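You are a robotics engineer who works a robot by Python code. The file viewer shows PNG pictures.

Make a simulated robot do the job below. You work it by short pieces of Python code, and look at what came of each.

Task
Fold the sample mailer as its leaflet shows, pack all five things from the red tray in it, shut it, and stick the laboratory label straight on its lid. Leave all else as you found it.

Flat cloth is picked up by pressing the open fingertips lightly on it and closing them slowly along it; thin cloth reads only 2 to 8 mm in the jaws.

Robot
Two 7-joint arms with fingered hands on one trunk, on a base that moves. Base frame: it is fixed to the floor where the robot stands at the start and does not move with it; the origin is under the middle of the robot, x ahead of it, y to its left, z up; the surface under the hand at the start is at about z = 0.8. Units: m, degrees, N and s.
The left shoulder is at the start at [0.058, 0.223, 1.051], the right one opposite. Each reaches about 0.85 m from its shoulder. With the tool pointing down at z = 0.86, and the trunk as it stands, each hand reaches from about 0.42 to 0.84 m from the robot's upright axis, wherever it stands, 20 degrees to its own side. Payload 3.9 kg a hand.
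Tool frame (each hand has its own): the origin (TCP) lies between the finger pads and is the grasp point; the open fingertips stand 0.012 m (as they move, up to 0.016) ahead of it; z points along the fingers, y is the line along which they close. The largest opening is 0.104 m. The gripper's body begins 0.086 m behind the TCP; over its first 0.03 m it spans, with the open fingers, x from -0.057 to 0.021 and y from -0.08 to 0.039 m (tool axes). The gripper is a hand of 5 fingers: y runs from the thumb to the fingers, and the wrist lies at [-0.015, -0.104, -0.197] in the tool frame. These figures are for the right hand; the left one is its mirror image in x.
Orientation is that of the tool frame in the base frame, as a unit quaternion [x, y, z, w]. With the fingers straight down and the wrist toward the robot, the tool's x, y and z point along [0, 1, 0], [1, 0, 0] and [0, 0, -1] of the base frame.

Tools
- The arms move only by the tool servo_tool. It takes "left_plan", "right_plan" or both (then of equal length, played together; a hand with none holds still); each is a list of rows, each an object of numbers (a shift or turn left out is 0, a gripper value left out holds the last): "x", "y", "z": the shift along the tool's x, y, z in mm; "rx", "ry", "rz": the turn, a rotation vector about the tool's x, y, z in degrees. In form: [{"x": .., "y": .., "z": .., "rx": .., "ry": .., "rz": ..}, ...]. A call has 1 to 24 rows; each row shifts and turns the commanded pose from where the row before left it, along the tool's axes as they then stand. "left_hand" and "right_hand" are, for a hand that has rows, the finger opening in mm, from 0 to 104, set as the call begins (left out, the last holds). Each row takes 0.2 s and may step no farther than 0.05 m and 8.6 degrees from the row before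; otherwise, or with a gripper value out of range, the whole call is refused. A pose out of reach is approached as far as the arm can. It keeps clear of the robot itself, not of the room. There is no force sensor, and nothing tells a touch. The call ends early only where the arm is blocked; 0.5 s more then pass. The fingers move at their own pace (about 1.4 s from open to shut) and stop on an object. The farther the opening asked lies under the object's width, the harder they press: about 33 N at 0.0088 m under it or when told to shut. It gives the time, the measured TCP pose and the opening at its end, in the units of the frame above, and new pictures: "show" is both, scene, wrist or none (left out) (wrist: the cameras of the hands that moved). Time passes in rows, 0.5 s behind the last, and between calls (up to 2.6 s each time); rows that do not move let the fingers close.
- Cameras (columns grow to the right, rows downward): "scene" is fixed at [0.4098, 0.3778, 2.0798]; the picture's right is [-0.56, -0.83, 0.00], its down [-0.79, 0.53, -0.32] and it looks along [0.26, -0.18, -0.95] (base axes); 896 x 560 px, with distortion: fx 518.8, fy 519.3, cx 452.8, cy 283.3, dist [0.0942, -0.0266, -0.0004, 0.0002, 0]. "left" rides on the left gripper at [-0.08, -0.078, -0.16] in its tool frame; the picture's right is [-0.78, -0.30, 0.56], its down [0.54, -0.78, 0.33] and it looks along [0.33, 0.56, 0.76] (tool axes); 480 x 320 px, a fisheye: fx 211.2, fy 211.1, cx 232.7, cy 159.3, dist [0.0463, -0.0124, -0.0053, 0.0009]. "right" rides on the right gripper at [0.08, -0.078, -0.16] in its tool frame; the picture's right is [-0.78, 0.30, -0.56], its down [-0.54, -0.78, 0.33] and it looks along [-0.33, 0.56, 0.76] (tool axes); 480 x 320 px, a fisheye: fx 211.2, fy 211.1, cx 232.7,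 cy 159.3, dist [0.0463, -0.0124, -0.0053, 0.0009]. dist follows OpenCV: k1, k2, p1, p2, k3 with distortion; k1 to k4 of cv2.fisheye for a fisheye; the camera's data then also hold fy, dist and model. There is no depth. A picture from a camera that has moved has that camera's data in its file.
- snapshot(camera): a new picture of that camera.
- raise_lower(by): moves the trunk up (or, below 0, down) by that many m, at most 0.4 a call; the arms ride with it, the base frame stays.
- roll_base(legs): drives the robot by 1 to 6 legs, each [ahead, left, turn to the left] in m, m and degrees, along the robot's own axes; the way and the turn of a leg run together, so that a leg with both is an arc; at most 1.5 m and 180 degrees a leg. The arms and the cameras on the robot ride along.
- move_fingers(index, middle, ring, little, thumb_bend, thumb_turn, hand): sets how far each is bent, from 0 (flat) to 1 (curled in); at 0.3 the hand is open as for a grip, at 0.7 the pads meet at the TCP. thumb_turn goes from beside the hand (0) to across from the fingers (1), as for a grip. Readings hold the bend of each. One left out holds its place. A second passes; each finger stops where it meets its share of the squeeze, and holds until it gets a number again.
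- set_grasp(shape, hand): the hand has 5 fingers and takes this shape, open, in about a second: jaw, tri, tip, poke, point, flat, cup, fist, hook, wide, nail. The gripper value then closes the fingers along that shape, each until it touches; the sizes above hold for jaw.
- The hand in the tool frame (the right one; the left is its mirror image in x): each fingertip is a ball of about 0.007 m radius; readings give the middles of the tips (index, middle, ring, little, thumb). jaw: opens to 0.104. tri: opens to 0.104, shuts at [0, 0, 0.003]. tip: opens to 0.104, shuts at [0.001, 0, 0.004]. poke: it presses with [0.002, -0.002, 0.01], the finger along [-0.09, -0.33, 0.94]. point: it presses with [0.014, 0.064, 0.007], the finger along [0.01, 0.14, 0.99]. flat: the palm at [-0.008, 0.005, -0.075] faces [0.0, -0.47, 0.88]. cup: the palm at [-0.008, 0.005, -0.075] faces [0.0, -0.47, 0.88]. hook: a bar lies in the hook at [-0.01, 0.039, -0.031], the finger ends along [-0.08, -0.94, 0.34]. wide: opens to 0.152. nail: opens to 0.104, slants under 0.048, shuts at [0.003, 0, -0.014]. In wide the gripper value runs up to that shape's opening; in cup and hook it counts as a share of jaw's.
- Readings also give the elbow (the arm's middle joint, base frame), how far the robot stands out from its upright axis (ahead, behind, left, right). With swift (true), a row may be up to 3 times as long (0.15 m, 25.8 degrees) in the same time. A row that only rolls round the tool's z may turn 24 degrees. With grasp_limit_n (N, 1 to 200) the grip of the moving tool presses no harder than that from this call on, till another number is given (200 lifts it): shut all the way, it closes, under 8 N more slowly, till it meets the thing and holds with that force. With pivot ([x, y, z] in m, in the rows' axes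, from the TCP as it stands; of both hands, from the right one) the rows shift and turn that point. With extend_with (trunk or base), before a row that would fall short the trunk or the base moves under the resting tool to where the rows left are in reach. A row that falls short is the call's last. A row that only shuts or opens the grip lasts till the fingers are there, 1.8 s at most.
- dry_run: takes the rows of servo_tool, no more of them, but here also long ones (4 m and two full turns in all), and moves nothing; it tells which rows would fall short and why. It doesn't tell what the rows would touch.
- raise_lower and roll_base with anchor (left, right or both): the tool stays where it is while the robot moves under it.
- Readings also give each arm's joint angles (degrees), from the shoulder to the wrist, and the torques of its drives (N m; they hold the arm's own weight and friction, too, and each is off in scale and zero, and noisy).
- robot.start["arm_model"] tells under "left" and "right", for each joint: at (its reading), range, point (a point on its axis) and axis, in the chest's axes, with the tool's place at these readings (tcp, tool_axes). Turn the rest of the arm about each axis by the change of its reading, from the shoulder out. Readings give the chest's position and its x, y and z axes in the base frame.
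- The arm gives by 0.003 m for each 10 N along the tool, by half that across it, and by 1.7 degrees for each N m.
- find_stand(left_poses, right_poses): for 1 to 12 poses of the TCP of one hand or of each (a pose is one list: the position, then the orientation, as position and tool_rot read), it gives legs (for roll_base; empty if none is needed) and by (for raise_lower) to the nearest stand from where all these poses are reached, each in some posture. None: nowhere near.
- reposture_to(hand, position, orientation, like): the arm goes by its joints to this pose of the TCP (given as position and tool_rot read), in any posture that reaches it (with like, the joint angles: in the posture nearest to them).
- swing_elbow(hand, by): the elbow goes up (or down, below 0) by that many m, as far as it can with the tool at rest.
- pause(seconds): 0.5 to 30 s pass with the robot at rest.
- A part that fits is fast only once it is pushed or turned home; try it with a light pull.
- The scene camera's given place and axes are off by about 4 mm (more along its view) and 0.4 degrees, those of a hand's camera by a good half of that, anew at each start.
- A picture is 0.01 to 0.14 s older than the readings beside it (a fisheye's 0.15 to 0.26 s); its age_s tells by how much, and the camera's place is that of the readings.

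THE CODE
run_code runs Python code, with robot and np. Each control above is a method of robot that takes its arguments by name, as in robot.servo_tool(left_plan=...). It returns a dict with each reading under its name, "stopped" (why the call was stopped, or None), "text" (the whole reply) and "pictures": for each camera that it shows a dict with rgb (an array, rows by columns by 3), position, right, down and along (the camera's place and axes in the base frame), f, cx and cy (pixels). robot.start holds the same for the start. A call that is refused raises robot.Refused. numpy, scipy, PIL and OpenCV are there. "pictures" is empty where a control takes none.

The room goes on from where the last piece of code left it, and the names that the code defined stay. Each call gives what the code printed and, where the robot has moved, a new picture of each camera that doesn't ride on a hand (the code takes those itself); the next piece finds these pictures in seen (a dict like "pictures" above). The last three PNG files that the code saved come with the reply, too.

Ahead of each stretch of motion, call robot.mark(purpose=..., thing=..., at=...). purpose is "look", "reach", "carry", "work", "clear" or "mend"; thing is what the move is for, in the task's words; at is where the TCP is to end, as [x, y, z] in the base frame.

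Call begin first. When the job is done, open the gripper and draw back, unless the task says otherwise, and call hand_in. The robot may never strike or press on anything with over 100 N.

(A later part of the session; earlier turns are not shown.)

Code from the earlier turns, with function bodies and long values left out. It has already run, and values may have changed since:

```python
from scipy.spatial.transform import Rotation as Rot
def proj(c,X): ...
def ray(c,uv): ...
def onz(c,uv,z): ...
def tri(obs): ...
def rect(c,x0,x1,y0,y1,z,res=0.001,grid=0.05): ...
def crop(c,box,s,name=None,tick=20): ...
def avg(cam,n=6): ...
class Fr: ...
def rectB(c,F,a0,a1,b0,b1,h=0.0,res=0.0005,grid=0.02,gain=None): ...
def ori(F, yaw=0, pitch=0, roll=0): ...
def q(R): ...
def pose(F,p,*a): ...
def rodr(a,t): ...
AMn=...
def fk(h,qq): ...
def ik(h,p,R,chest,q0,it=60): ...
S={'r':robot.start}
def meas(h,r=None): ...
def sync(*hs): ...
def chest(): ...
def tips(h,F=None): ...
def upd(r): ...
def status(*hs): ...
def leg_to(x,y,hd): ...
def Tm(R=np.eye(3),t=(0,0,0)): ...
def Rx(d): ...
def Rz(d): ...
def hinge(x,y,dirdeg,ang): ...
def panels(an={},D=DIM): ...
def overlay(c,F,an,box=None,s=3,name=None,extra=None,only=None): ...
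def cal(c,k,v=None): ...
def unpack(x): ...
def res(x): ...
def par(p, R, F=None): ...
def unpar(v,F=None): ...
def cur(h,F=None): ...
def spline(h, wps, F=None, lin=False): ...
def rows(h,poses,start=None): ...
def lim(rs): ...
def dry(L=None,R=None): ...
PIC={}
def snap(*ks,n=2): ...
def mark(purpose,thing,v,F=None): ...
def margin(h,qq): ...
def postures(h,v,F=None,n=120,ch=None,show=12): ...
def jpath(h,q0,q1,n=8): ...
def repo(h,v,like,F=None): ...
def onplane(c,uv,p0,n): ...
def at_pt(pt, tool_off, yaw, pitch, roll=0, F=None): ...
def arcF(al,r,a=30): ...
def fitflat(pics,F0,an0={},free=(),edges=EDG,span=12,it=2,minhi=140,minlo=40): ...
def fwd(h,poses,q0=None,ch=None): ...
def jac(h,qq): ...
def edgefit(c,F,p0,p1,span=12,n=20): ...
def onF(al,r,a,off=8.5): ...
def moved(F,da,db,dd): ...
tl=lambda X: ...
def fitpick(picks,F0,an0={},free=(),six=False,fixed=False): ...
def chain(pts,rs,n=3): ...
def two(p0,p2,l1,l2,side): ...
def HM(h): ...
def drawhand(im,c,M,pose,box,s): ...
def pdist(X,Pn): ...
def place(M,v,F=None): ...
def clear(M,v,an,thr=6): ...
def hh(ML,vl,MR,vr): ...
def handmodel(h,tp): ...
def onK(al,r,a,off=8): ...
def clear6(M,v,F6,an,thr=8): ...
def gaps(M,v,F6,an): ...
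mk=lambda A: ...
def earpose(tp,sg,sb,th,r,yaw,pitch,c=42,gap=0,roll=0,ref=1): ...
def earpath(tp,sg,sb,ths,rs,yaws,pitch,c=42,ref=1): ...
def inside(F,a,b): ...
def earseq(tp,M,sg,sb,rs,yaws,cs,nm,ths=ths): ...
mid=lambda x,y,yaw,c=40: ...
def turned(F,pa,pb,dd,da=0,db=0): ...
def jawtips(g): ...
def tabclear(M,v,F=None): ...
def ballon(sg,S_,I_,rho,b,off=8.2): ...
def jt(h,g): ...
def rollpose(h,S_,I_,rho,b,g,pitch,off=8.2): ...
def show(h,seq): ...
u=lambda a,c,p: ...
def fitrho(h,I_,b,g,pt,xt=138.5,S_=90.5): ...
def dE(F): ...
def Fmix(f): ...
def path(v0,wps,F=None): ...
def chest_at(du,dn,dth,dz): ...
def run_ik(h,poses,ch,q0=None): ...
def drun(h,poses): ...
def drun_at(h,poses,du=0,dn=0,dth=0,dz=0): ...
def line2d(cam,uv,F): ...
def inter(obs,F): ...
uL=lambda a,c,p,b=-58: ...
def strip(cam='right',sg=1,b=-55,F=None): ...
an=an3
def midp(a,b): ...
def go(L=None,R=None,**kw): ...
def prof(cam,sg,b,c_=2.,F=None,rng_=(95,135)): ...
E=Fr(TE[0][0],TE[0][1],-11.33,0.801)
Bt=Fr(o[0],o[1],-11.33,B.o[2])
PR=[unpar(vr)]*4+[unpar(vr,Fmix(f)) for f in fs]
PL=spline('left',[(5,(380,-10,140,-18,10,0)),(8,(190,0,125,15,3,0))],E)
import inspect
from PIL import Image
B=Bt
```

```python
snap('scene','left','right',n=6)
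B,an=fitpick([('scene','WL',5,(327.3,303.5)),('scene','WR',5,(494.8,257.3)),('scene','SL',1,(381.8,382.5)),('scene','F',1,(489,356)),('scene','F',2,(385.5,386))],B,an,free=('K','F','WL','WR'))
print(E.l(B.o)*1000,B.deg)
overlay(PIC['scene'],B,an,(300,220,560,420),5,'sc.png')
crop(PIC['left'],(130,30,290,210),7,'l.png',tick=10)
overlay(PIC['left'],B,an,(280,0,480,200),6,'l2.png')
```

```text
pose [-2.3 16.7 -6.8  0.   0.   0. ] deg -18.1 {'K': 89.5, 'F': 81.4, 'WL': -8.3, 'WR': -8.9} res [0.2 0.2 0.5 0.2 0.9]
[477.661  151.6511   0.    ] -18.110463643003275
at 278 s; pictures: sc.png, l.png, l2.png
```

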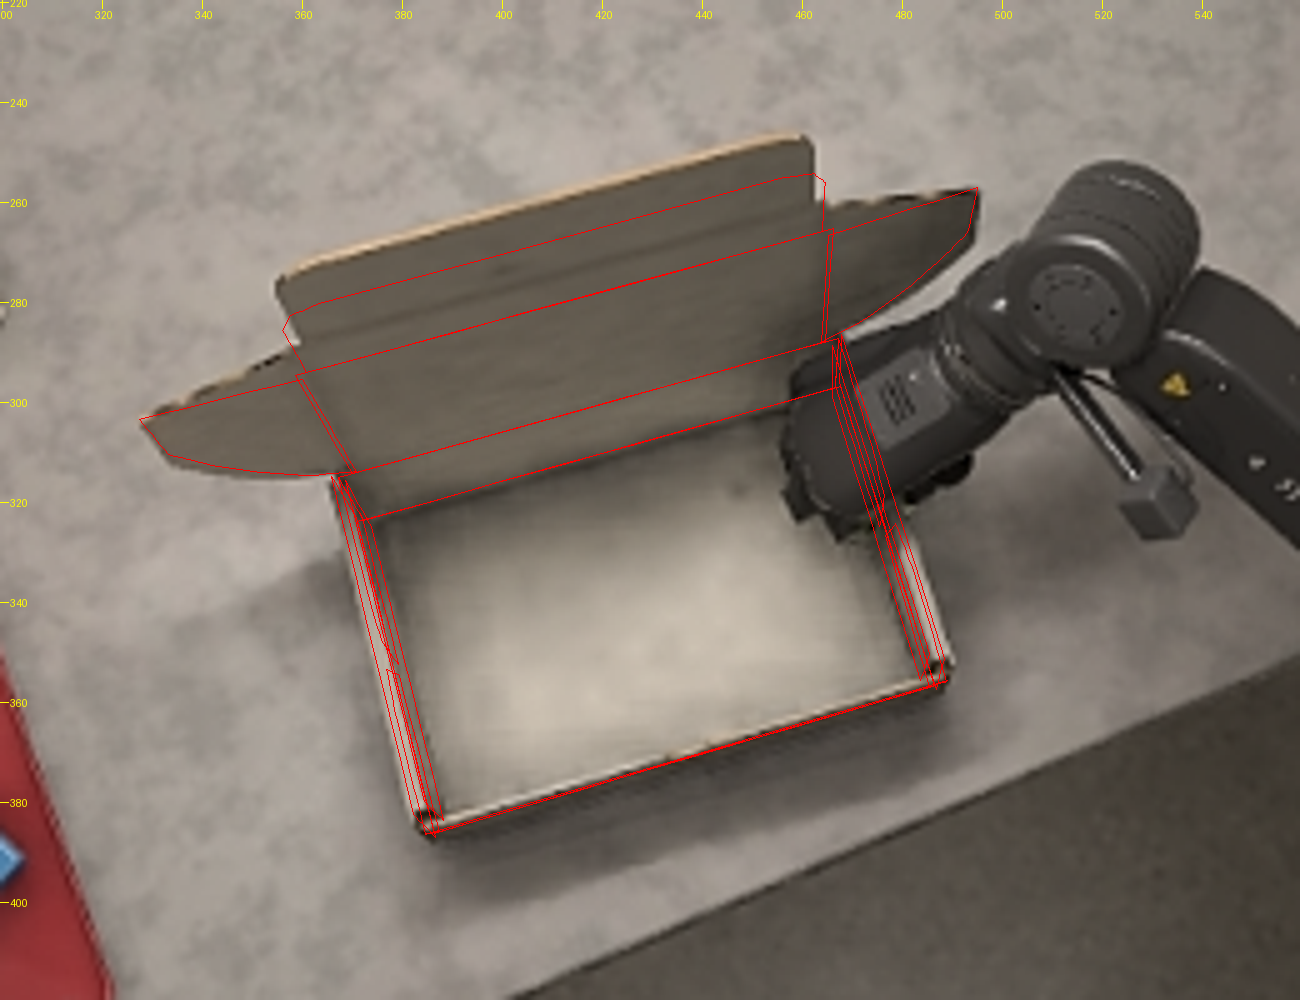

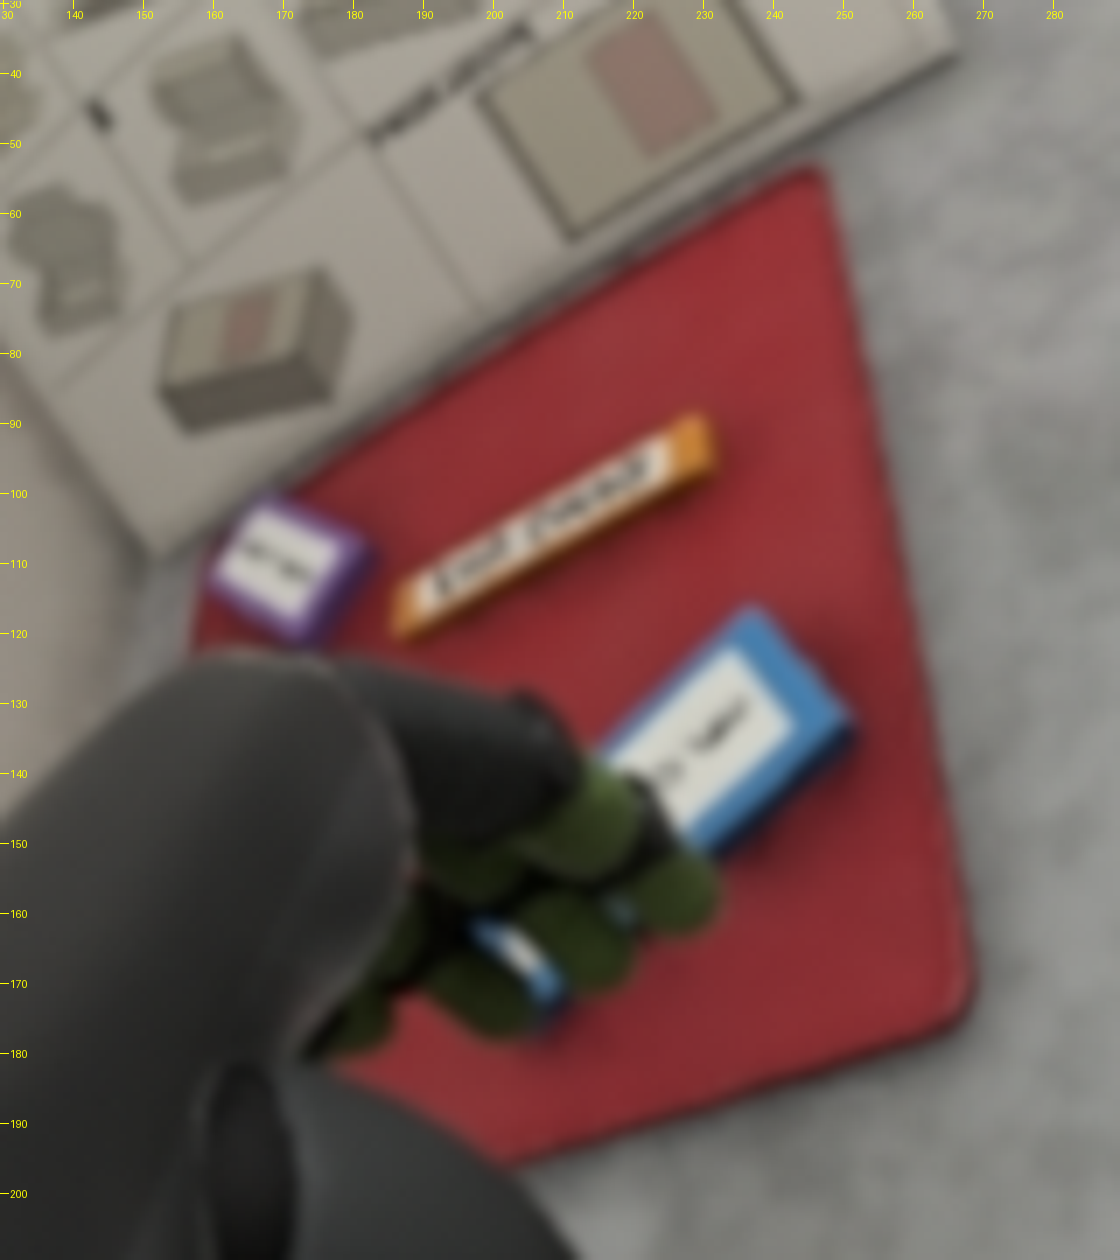

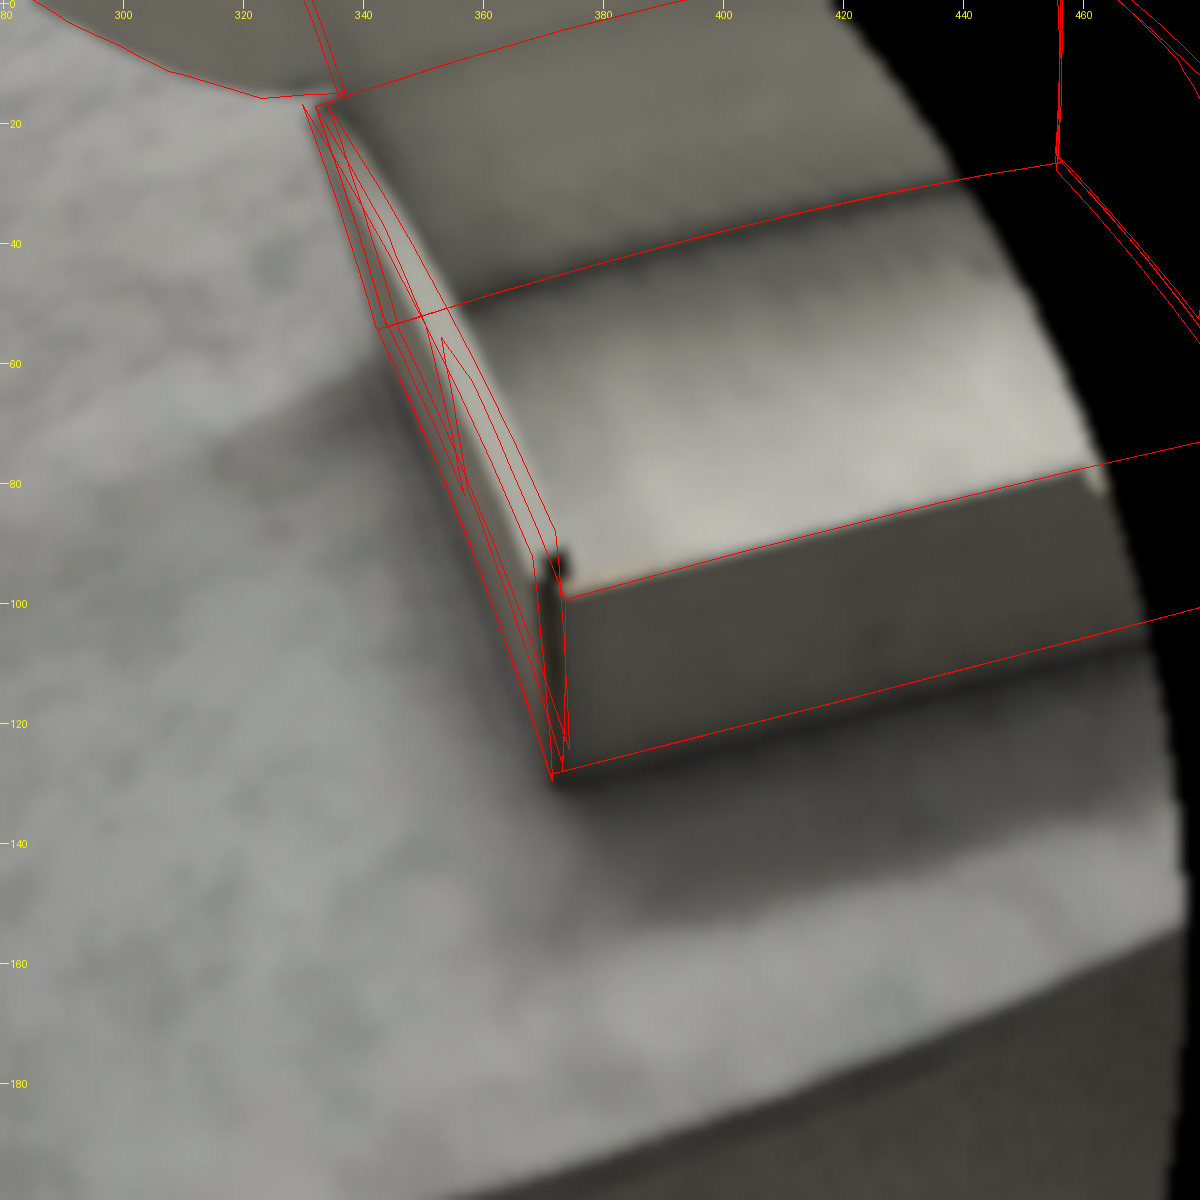

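```python
sc,lc=PIC['scene'],PIC['left']
for nm,prs in dict(swab=[((219.5,367),(187,112.5)),((272,345),(228.5,88.5)),((275,353),(231.5,95.5)),((223,375.5),(185,120))],gel=[((288,376.5),(237,115.5)),((303,390.5),(251.5,132))],tubes=[((171,342.5),(167.5,99.5)),((207,357.5),(181,106.5)),((197,374.5),(171.5,120.5)),((161,359.5),(158.5,112))],tray=[((280.5,299.5),(246.5,53)),((321.5,421),(267,174))]).items():
    for a,b in prs:
        X,r=tri([(sc,a),(lc,b)]); print(nm,(E.l(X)*1000).round(1),r)
print(E.o, E.deg)
B2,an2=fitpick([('scene','WL',5,(327.3,303.5)),('scene','WR',5,(494.8,257.3)),('scene','SL',1,(381.8,382.5)),('scene','F',1,(489,356)),('scene','F',2,(385.5,386)),('left','base',0,(371.5,129.5)),('scene','T',1,(355,276.5)),('scene','T',6,(462,249))],B,{**an,'WL':0,'WR':0},free=('K','F','lid','WL','WR'))
overlay(PIC['scene'],B2,an2,(300,220,560,420),5,'sc.png')
crop(PIC['scene'],(150,330,250,390),14,'t1.png',tick=5)
crop(PIC['scene'],(165,390,245,480),12,'t2.png',tick=5)
```

```text
swab [ -6.5 288.3  13.5] [array([ 0.8, -1. ]), array([-0.8,  0.9])]
swab [120.6 289.2  13.8] [array([ 0.2, -0.1]), array([-0.2,  0.1])]
swab [121.7 269.6   7.9] [array([ 0.7, -0.6]), array([-0.8,  0.6])]
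swab [ -4.6 262.7  17.6] [array([ 0.2, -0.2]), array([-0.2,  0.2])]
gel [135.2 200.1  15.2] [array([ 0.6, -0.6]), array([-0.8,  0.6])]
gel [156.4 156.1   6.8] [array([ 0.7, -0.6]), array([-0.9,  0.7])]
tubes [-95.1 390.9  16.8] [array([ 0.7, -0.8]), array([-0.5,  0.6])]
tubes [-27.5 320.7  16.7] [array([ 0.4, -0.6]), array([-0.4,  0.5])]
tubes [-58.7 290.1  16.9] [array([ 0.4, -0.6]), array([-0.4,  0.5])]
tubes [-125.4  357.9   19.3] [array([ 0.4, -0.6]), array([-0.3,  0.4])]
tray [172.5 397.3   4. ] [array([ 0.5, -0.3]), array([-0.5,  0.3])]
tray [173.1  71.4   3. ] [array([ 0.3, -0.4]), array([-0.5,  0.5])]
[0.6167 0.7714 0.801 ] -11.33
pose [ 0.3 -1.3 -0.3  0.   0.   0. ] deg -18.4 {'K': 100.8, 'F': 82.3, 'lid': -20.3, 'WL': -5.2, 'WR': -7.6} res [0.6 0.2 0.5 0.1 1.  0.2 0.5 0.5]
at 278 s; pictures: sc.png, t1.png, t2.png
```

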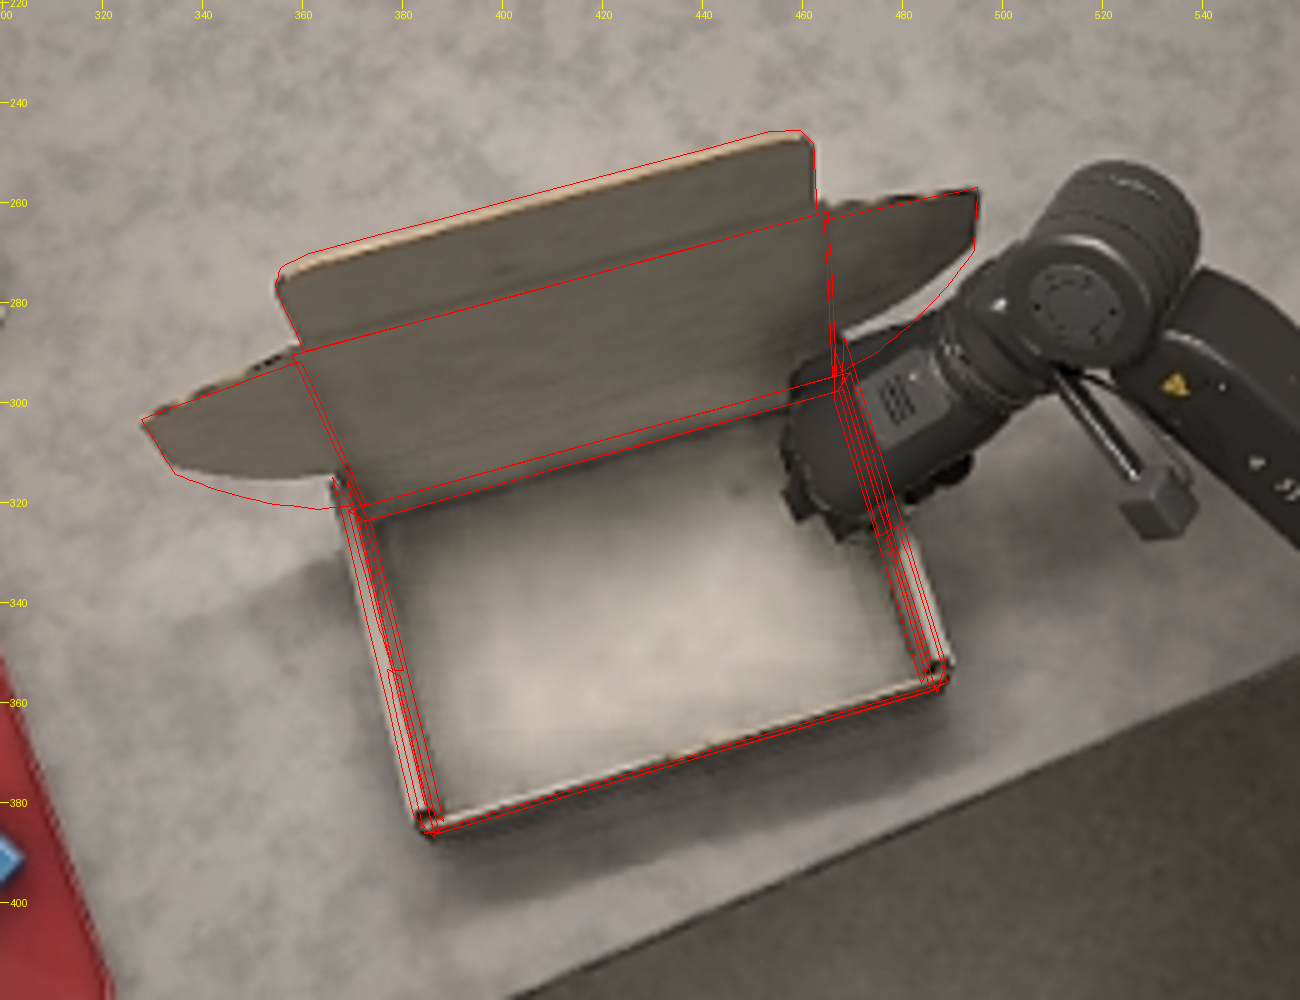

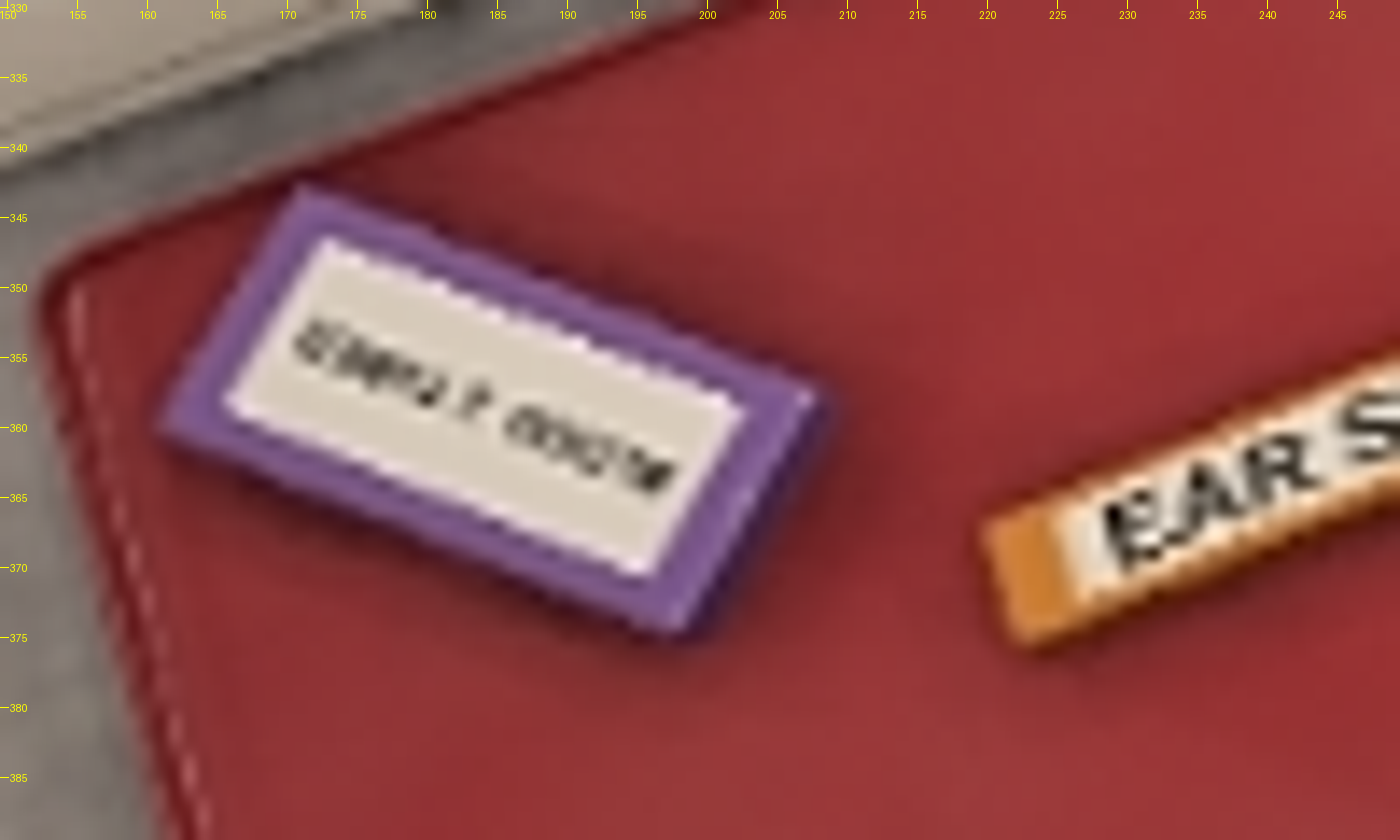

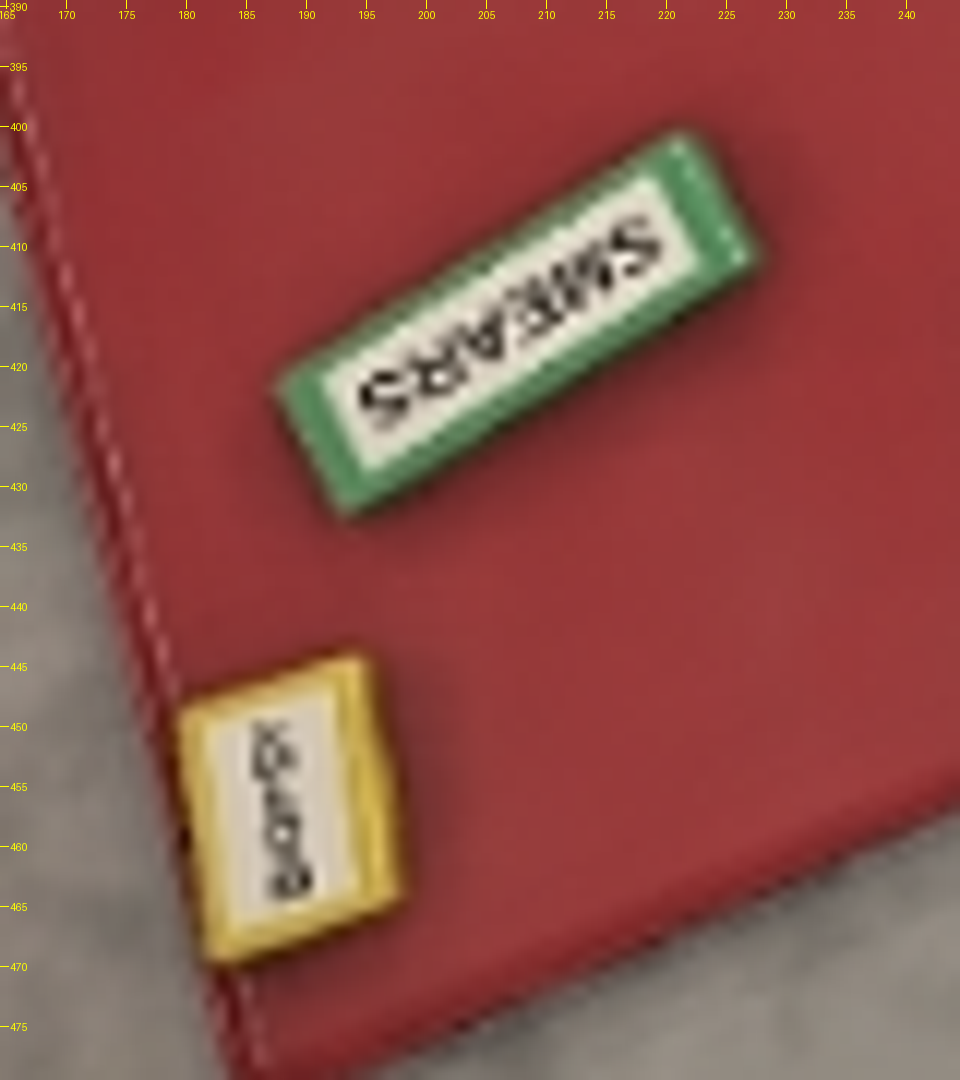

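```python
B=B2; an={**an,'K':88,'lid':-4,'WL':0,'WR':0,'F':83}
IT={}
px=dict(tubes=([(171,342.5),(207.5,357.5),(197.3,375),(160.5,360)],19),swab=([(219.5,366.7),(272.3,345),(275.3,353.3),(222.8,376)],15),gel=([(288.3,376.2),(303.5,390.5),(265,430.7),(250.2,415.3)],16),smears=([(187.3,421.8),(221.3,400),(226.8,411.5),(193.2,432.7)],15),biopsy=([(179.3,448.3),(193.3,444),(196.3,465),(182,470)],26))
for k,(p,h) in px.items():
    Q=E.l(onz(sc,p,E.o[2]+h/1000))[:,:2]*1000; c=Q.mean(0); e1=(Q[1]-Q[0]+Q[2]-Q[3])/2; e2=(Q[3]-Q[0]+Q[2]-Q[1])/2
    if np.linalg.norm(e1)<np.linalg.norm(e2): e1,e2=e2,e1
    yw=(np.degrees(np.arctan2(e1[1],e1[0]))+90)%180-90; yw2=(np.degrees(np.arctan2(e2[1],e2[0])))%180-90
    IT[k]=dict(c=c,L=np.linalg.norm(e1),W=np.linalg.norm(e2),yaw=yw,h=h); print(k,c.round(1),round(IT[k]['L'],1),round(IT[k]['W'],1),round(yw,1),round(yw2,1))
print('tray',(E.l(onz(sc,[(152,349),(280.5,298.5),(323,421),(185,482)],E.o[2]+.005))*1000).round())
for g in (0,10,20,30,40,50,60,70,80,104): print(g,jt('left',g).round(1).tolist())
for g,c in ((32,14),(42,15),(58,15)):
    M=handmodel('left',jt('left',g))
    for yaw,ax in ((0,1),(-90,0),(0,0),(-90,1)):
        ok=[]
        for t in range(-110,111,5):
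            v=[0,5,c,yaw,0,0]; v[ax]=t
            if not [x for x in clear(M,v,an,thr=5) if x[1]!='table']: ok.append(t)
        print(g,yaw,'ab'[ax],ok[0] if ok else None,ok[-1] if ok else None)
```

```text
tubes [-77.4 337.6] 98.2 45.1 -45.2 -44.9
swab [ 57.  275.8] 128.9 23.8 1.1 2.6
gel [ 92.4 150.1] 119.2 52.0 25.9 25.4
smears [-62.3 185.1] 83.1 30.5 11.4 10.8
biopsy [-117.8  113.8] 47.2 30.4 84.6 84.4
tray [[-146.  396.    5.]
 [ 172.  399.    5.]
 [ 176.   69.    5.]
 [-144.   68.    5.]]
0 [[-6.0, 7.0, 4.0], [11.0, 7.0, 4.0], [28.0, 8.0, 0.0], [43.0, 8.0, -12.0], [-0.0, -8.0, 2.5]]
10 [[-6.0, 12.0, 4.0], [11.0, 12.0, 4.0], [28.0, 13.0, 0.0], [43.0, 13.0, -12.7], [-0.0, -13.0, 2.5]]
20 [[-6.0, 17.0, 4.0], [11.0, 17.0, 4.0], [28.0, 18.0, 0.0], [43.0, 18.0, -13.3], [-0.0, -18.0, 2.5]]
30 [[-6.0, 22.0, 4.0], [11.0, 22.0, 4.0], [28.0, 23.0, 0.0], [43.0, 23.0, -14.0], [-0.0, -23.0, 2.5]]
40 [[-6.0, 27.0, 4.0], [11.0, 27.0, 4.0], [28.0, 28.0, 0.0], [43.0, 28.0, -14.7], [-0.0, -28.0, 2.5]]
50 [[-6.0, 32.0, 4.0], [11.0, 32.0, 4.0], [28.0, 33.0, 0.0], [43.0, 33.0, -15.4], [-0.0, -33.0, 2.5]]
60 [[-6.0, 37.0, 4.0], [11.0, 37.0, 4.0], [28.0, 38.0, 0.0], [43.0, 38.0, -16.0], [-0.0, -38.0, 2.5]]
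70 [[-6.0, 42.0, 4.0], [11.0, 42.0, 4.0], [28.0, 43.0, 0.0], [43.0, 43.0, -16.7], [-0.0, -43.0, 2.5]]
80 [[-6.0, 47.0, 4.0], [11.0, 47.0, 4.0], [28.0, 48.0, 0.0], [43.0, 48.0, -17.4], [-0.0, -48.0, 2.5]]
104 [[-6.0, 59.0, 4.0], [11.0, 59.0, 4.0], [28.0, 60.0, 0.0], [43.0, 60.0, -19.0], [-0.0, -60.0, 2.5]]
32 0 b -90 15
32 -90 a -65 50
32 0 a -60 90
32 -90 b -60 20
42 0 b -95 10
42 -90 a -65 50
42 0 a -60 90
42 -90 b -60 20
58 0 b -95 5
58 -90 a -65 45
58 0 a -60 90
58 -90 b -60 20
at 278 s; pictures: none, as the robot has not moved
```

```python
print(np.array(S['r']['left_fingertips'])*1000, S['r']['left_opening'] if 'left_opening' in S['r'] else [k for k in S['r']])
for g,c in ((32,14),(58,15)):
    M=handmodel('left',jt('left',g))
    for yaw,ax,rng in ((0,1,range(-50,41,10)),(-90,0,range(-90,81,10))):
        for t in rng:
            v=[0,5,c,yaw,0,0]; v[ax]=t
            print(g,yaw,t,[x for x in clear(M,v,an,thr=8) if x[1] not in('table','FL','FR','KL','KR','SL','SR')])
```

```text
[[ -5.4  46.5   3.8]
 [ 11.8  48.3   4.3]
 [ 25.9  47.   -0.6]
 [ 42.7  47.4 -14.9]
 [  0.1 -47.9   2.3]] 0.0783
32 0 -50 [('th', 'F', -8)]
32 0 -40 [('th', 'F', 2)]
32 0 -30 []
32 0 -20 []
32 0 -10 []
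32 0 0 []
32 0 10 []
32 0 20 [('f1', 'K', 1), ('f2', 'K', 5)]
32 0 30 [('f0', 'K', -1), ('f1', 'K', -9), ('f2', 'K', -5), ('f3', 'K', 7)]
32 0 40 [('palm', 'lid', 6), ('f0', 'K', -9), ('f0', 'lid', 4), ('f1', 'K', -10), ('f1', 'lid', 1), ('f2', 'K', -9), ('f2', 'lid', 3), ('f3', 'K', -3), ('f3', 'lid', 7)]
32 -90 -90 [('th', 'IL', -15)]
32 -90 -80 [('th', 'IL', -5)]
32 -90 -70 [('th', 'IL', 5)]
32 -90 -60 []
32 -90 -50 []
32 -90 -40 []
32 -90 -30 []
32 -90 -20 []
32 -90 -10 []
32 -90 0 []
32 -90 10 []
32 -90 20 []
32 -90 30 []
32 -90 40 []
32 -90 50 []
32 -90 60 [('f0', 'IR', 7), ('f1', 'IR', 0), ('f2', 'IR', 4)]
32 -90 70 [('f0', 'IR', -3), ('f1', 'IR', -9), ('f2', 'IR', -6), ('f3', 'IR', 5)]
32 -90 80 [('palm', 'IR', 5), ('f0', 'IR', -9), ('f1', 'IR', -8), ('f2', 'IR', -8), ('f3', 'IR', -5)]
58 0 -50 [('th', 'F', -12)]
58 0 -40 [('th', 'F', -3)]
58 0 -30 [('th', 'F', 7)]
58 0 -20 []
58 0 -10 []
58 0 0 []
58 0 10 [('f1', 'K', 5)]
58 0 20 [('f0', 'K', 3), ('f1', 'K', -5), ('f2', 'K', -1)]
58 0 30 [('f0', 'K', -7), ('f1', 'K', -8), ('f1', 'lid', 7), ('f2', 'K', -9), ('f2', 'lid', 7), ('f3', 'K', 1)]
58 0 40 [('palm', 'lid', 6), ('f0', 'K', -8), ('f0', 'lid', 2), ('f1', 'K', -8), ('f1', 'lid', -2), ('f2', 'K', -10), ('f2', 'lid', 1), ('f3', 'K', -9), ('f3', 'lid', 2)]
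58 -90 -90 [('th', 'IL', -13)]
58 -90 -80 [('th', 'IL', -9)]
58 -90 -70 [('th', 'IL', 1)]
58 -90 -60 []
58 -90 -50 []
58 -90 -40 []
58 -90 -30 []
58 -90 -20 []
58 -90 -10 []
58 -90 0 []
58 -90 10 []
58 -90 20 []
58 -90 30 []
58 -90 40 []
58 -90 50 [('f1', 'IR', 3), ('f2', 'IR', 8)]
58 -90 60 [('f0', 'IR', 1), ('f1', 'IR', -7), ('f2', 'IR', -2)]
58 -90 70 [('f0', 'IR', -9), ('f1', 'IR', -8), ('f2', 'IR', -9), ('f3', 'IR', 0)]
58 -90 80 [('palm', 'IR', 6), ('f0', 'IR', -10), ('f1', 'IR', -8), ('f2', 'IR', -8), ('f3', 'IR', -9)]
at 278 s; pictures: none, as the robot has not moved
```

```python
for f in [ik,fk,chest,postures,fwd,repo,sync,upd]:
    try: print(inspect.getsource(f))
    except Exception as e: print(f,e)
print(S['r']['text'][-1800:])
M=handmodel('left',jt('left',104)); print({k:(round((v[:,1]-v[:,3]).min()),round((v[:,1]+v[:,3]).max())) for k,v in M.items()})
```

```text
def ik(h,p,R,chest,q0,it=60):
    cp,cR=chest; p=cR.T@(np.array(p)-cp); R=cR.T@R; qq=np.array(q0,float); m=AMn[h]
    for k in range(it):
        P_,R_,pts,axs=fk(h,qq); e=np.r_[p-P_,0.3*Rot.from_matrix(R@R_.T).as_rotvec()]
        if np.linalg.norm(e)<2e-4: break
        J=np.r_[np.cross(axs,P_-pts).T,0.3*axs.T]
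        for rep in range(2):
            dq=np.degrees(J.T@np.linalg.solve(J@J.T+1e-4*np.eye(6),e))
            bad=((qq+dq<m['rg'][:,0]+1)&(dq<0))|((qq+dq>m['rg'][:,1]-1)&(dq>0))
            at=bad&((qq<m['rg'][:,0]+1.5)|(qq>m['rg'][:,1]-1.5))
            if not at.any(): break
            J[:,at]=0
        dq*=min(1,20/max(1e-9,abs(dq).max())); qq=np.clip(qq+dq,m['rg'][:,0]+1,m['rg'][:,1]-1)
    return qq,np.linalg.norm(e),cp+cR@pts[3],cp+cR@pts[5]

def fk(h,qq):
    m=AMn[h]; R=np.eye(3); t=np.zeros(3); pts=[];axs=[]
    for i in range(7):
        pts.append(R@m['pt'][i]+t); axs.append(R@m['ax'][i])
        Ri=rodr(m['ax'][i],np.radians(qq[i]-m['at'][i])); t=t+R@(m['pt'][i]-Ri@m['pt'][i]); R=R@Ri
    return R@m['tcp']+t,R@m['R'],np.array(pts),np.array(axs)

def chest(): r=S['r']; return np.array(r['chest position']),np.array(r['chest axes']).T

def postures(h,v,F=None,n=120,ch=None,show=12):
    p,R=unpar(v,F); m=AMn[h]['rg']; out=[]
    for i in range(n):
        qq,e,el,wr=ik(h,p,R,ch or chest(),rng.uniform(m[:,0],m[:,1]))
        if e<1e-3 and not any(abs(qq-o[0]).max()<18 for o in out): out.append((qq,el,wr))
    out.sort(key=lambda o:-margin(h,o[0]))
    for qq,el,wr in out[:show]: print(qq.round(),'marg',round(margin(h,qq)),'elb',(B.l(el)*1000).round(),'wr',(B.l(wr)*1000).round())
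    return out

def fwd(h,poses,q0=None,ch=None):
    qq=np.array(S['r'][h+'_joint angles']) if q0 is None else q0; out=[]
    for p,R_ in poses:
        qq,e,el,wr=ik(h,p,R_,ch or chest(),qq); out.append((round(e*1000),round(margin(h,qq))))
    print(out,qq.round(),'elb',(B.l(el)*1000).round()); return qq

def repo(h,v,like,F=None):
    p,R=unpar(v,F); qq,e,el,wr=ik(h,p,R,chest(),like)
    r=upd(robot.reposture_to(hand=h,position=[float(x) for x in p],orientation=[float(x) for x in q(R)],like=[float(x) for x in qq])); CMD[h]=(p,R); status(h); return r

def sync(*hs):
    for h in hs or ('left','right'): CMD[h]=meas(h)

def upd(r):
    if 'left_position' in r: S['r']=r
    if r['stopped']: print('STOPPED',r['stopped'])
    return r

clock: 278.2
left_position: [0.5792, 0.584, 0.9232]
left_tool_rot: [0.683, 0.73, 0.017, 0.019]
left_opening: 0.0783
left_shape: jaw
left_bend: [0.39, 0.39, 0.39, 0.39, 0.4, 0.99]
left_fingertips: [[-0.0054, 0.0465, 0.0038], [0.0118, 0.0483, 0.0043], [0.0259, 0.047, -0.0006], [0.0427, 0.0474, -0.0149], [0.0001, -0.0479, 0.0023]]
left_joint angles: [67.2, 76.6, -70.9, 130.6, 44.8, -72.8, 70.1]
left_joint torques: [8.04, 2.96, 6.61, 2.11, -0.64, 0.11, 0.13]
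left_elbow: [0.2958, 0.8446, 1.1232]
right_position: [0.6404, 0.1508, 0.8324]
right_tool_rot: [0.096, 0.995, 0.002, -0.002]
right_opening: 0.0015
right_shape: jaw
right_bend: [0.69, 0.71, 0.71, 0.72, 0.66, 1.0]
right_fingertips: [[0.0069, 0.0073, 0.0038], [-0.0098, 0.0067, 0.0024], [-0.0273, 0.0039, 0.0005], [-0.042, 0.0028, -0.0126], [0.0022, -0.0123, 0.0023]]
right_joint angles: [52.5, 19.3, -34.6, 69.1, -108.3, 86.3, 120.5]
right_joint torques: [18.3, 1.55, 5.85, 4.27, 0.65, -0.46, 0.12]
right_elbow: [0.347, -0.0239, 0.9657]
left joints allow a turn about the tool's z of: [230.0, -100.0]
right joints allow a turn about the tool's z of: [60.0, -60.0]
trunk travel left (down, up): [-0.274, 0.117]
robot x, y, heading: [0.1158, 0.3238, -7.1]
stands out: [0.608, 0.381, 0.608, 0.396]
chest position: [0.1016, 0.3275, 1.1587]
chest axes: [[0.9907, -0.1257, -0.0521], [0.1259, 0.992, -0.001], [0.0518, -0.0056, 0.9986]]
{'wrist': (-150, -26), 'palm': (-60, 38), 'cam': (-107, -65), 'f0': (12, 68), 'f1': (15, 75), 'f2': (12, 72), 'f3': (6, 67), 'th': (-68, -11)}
at 278 s; pictures: none, as the robot has not moved
```

```python
crop(sc,(130,400,400,560),5,'w1.png'); crop(sc,(600,60,896,560),2.5,'w2.png')
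for nm,p,z in (('skirtL',[(272,490),(291,558)],0.0),('skirtR',[(677,306),(820,540)],0.0),('table',[(165,525),(737,276),(621,93),(124,349)],0.8)):
    X=onz(sc,p,z); print(nm,X.round(3).tolist(),(E.l(X)*1000).round()[:,:2].tolist())
cp,cR=chest(); 
for h in ('left','right'):
    P_,R_,pts,axs=fk(h,np.array(S['r'][h+'_joint angles'])); print(h,(E.l(cp+pts@cR.T)*1000).round().tolist(),AMn[h]['rg'].tolist())
print(robot.start['stands out'])
```

```text
skirtL [[0.697, 0.985, 0.0], [0.463, 1.03, 0.0]] [[-225.0, 37.0], [-224.0, -201.0]]
skirtR [[0.38, -0.719, 0.0], [-0.519, -0.537, 0.0]] [[1508.0, 61.0], [1507.0, -856.0]]
table [[0.657, 0.972, 0.8], [0.366, -0.475, 0.8], [0.966, -0.596, 0.8], [1.074, 0.893, 0.8]] [[-205.0, 0.0], [1271.0, -1.0], [1272.0, 612.0], [-209.0, 425.0]]
left [[380.0, -390.0, 356.0], [311.0, -395.0, 356.0], [214.0, -382.0, 346.0], [-9.0, -330.0, 320.0], [51.0, -252.0, 316.0], [206.0, -117.0, 314.0], [197.0, -83.0, 271.0]] [[-66.0, 170.0], [-23.0, 147.0], [-147.0, 147.0], [2.0, 144.0], [-164.0, 164.0], [-115.0, 115.0], [-172.0, 172.0]]
right [[686.0, -369.0, 356.0], [756.0, -364.0, 357.0], [783.0, -291.0, 296.0], [835.0, -108.0, 166.0], [802.0, -16.0, 176.0], [710.0, 161.0, 228.0], [677.0, 160.0, 184.0]] [[-66.0, 170.0], [-23.0, 147.0], [-147.0, 147.0], [2.0, 144.0], [-164.0, 164.0], [-115.0, 115.0], [-172.0, 172.0]]
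[0.563, 0.424, 0.471, 0.567]
at 278 s; pictures: w1.png, w2.png
```

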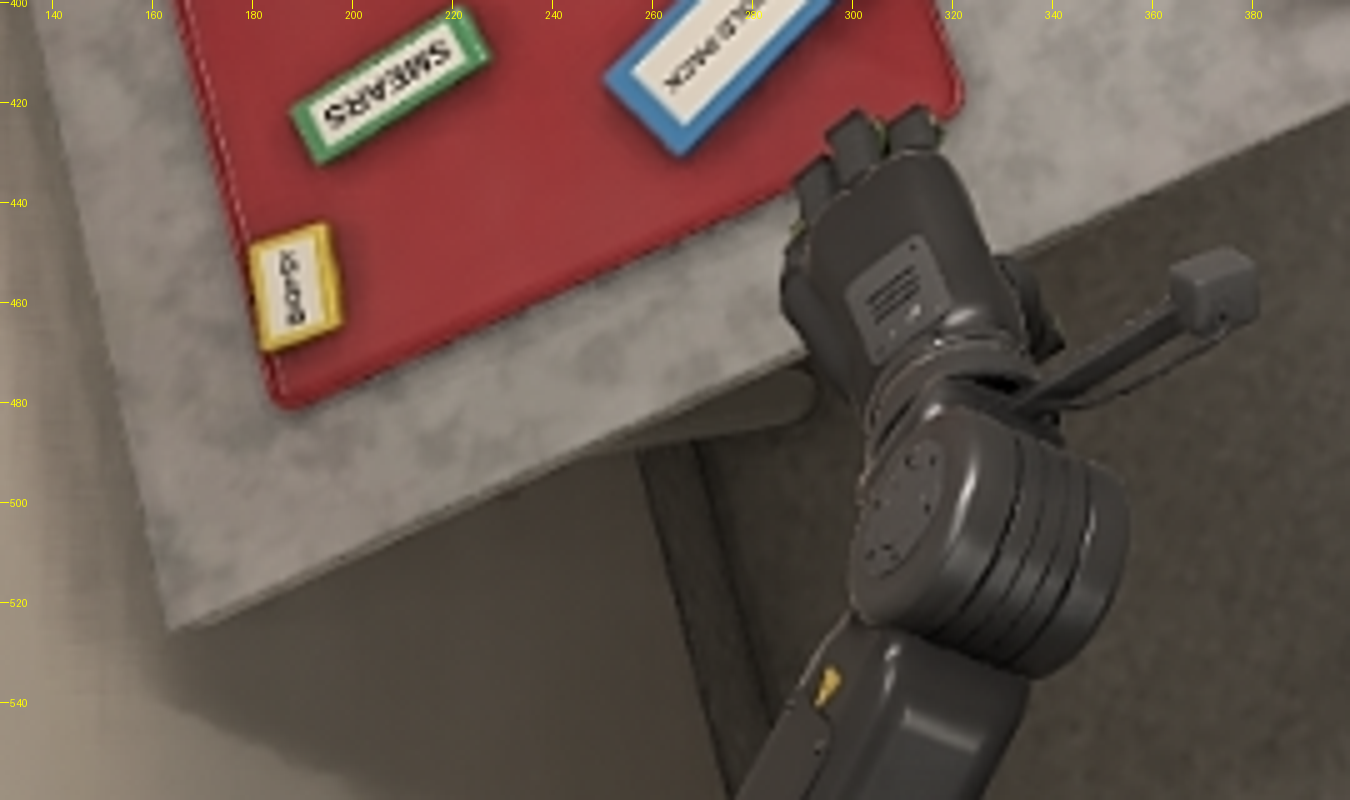

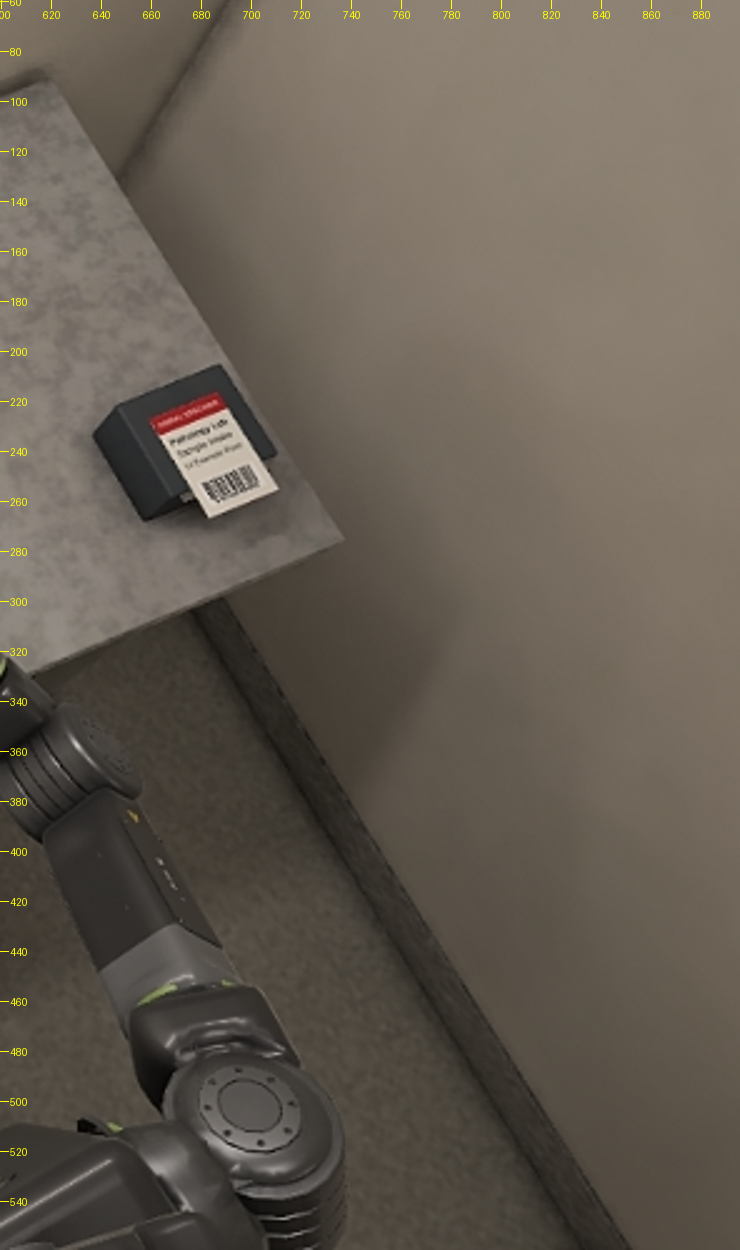

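```python
def vchest(a,b,hd,dz=0):
    x,y,h0=S['r']['robot x, y, heading']; cp,cR=chest(); w=E.w([a/1000,b/1000,0]); Rz=Rot.from_euler('z',E.deg+hd-h0,degrees=True).as_matrix()
    return np.r_[w[:2],dz]+Rz@(cp-[x,y,0]),Rz@cR
def sw(h,v,F,ch):
    p,R=unpar(v,F); qq,e,el,wr=ik(h,p,R,ch,np.array(S['r'][h+'_joint angles'])); P_,R_,pts,axs=fk(h,qq)
    return round(e*1000),round(np.linalg.norm(pts[5]-pts[1])*1000),qq.round().tolist(),(E.l(el)*1000).round().tolist()
ch=vchest(390,-315,-15)
for k,it in IT.items():
    for ro in ((0,-10,10) if k=='tubes' else (0,)):
        print(k,ro,sw('left',[*it['c'],16,it['yaw']-(90 if k=='biopsy' else 0),0,ro],E,ch))
for v in ([-50,5,15,-90,0,0],[44,5,15,-90,0,0],[44,5,125,-90,0,0],[-40,-5,15,0,0,0]): print(v,sw('left',v,B,ch))
for nm,a,b in (('BR',(300.8,283),(266,38)),('BL',(131.5,348.5),(152,109.5)),('TL',(37,255.5),(103.5,37))):
    X,r=tri([(sc,a),(lc,b)]); print(nm,(E.l(X)*1000).round(1),r)
```

```text
tubes 0 (0, 628, [69.0, 56.0, -70.0, 20.0, 124.0, -67.0, -80.0], [-27.0, 12.0, 281.0])
tubes -10 (38, 631, [73.0, 49.0, -57.0, 3.0, 110.0, -82.0, -82.0], [-32.0, 5.0, 276.0])
tubes 10 (0, 595, [63.0, 68.0, -72.0, 46.0, 121.0, -49.0, -72.0], [-76.0, -36.0, 290.0])
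swab 0 (0, 449, [60.0, 77.0, -76.0, 97.0, 50.0, -45.0, 53.0], [-105.0, -75.0, 309.0])
gel 0 (0, 321, [54.0, 82.0, -79.0, 126.0, 30.0, -74.0, 100.0], [-118.0, -98.0, 318.0])
smears 0 (0, 416, [52.0, 98.0, -81.0, 105.0, 47.0, -33.0, 64.0], [-142.0, -163.0, 373.0])
biopsy 0 (0, 428, [12.0, 112.0, -66.0, 102.0, 69.0, 5.0, 38.0], [-123.0, -160.0, 462.0])
[-50, 5, 15, -90, 0, 0] (0, 470, [72.0, 39.0, -86.0, 91.0, 96.0, -50.0, -39.0], [59.0, 58.0, 263.0])
[44, 5, 15, -90, 0, 0] (0, 498, [74.0, 25.0, -88.0, 83.0, 92.0, -49.0, -31.0], [138.0, 78.0, 259.0])
[44, 5, 125, -90, 0, 0] (0, 478, [80.0, 26.0, -78.0, 89.0, 93.0, -62.0, -24.0], [133.0, 86.0, 294.0])
[-40, -5, 15, 0, 0, 0] (0, 392, [62.0, 29.0, -82.0, 111.0, 26.0, -90.0, 86.0], [107.0, 51.0, 208.0])
BR [231.6 420.8   1.3] [array([ 0.1, -0.1]), array([-0.1,  0.1])]
BL [-188.2  416.1    6.8] [array([ 0.2, -0.2]), array([-0.1,  0.2])]
TL [-185.1  566.2  269.3] [array([ 1.2, -1.1]), array([-0.6,  0.7])]
at 278 s; pictures: none, as the robot has not moved
```

```python
v=cur('right',E); print(v.round(1))
mark('clear','mailer',[760,60,135],E)
PR=spline('right',[(2,(v[0],v[1],v[2]+1,90,0,0))],E,lin=True)
P2=path([v[0],v[1],v[2]+1,90,0,0],[(3,(v[0]+2,v[1]-8,105,90,0,0)),(2,(v[0]+45,v[1]-35,135,90,0,0)),(4,(760,60,135,90,0,0))],E)
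PR+= [unpar(x,E) for x in P2]
go(R=PR,rh=36)
snap('scene','right',n=3)
overlay(PIC['scene'],B,an,(300,220,560,420),5,'sc.png')
crop(PIC['right'],(0,0,480,320),3,'r.png')
```

```text
[605.  148.7  29.   90.    0.    0. ]
NOTE ["right joints allow a turn about the tool's z of: [40.0, -310.0]"]
t 282.6 base [0.1157, 0.3238, -7.1] chest [0.1014, 0.3261, 1.1599]
right tcp [291.4 -57.5 135. ] err [ 0.3 -2.5  0. ] rot [-0.1  0.  -0.1] open 0.0361 jaw 
   q [45.3, 45.4, -21.9, 96.3, -89.1, 98.6, 127.9] tau [14.83, 5.14, 6.44, 2.41, 0.55, -0.62, 0.1] elb [ 532. -263.  194.]
at 283 s; pictures: scene, sc.png, r.png
```

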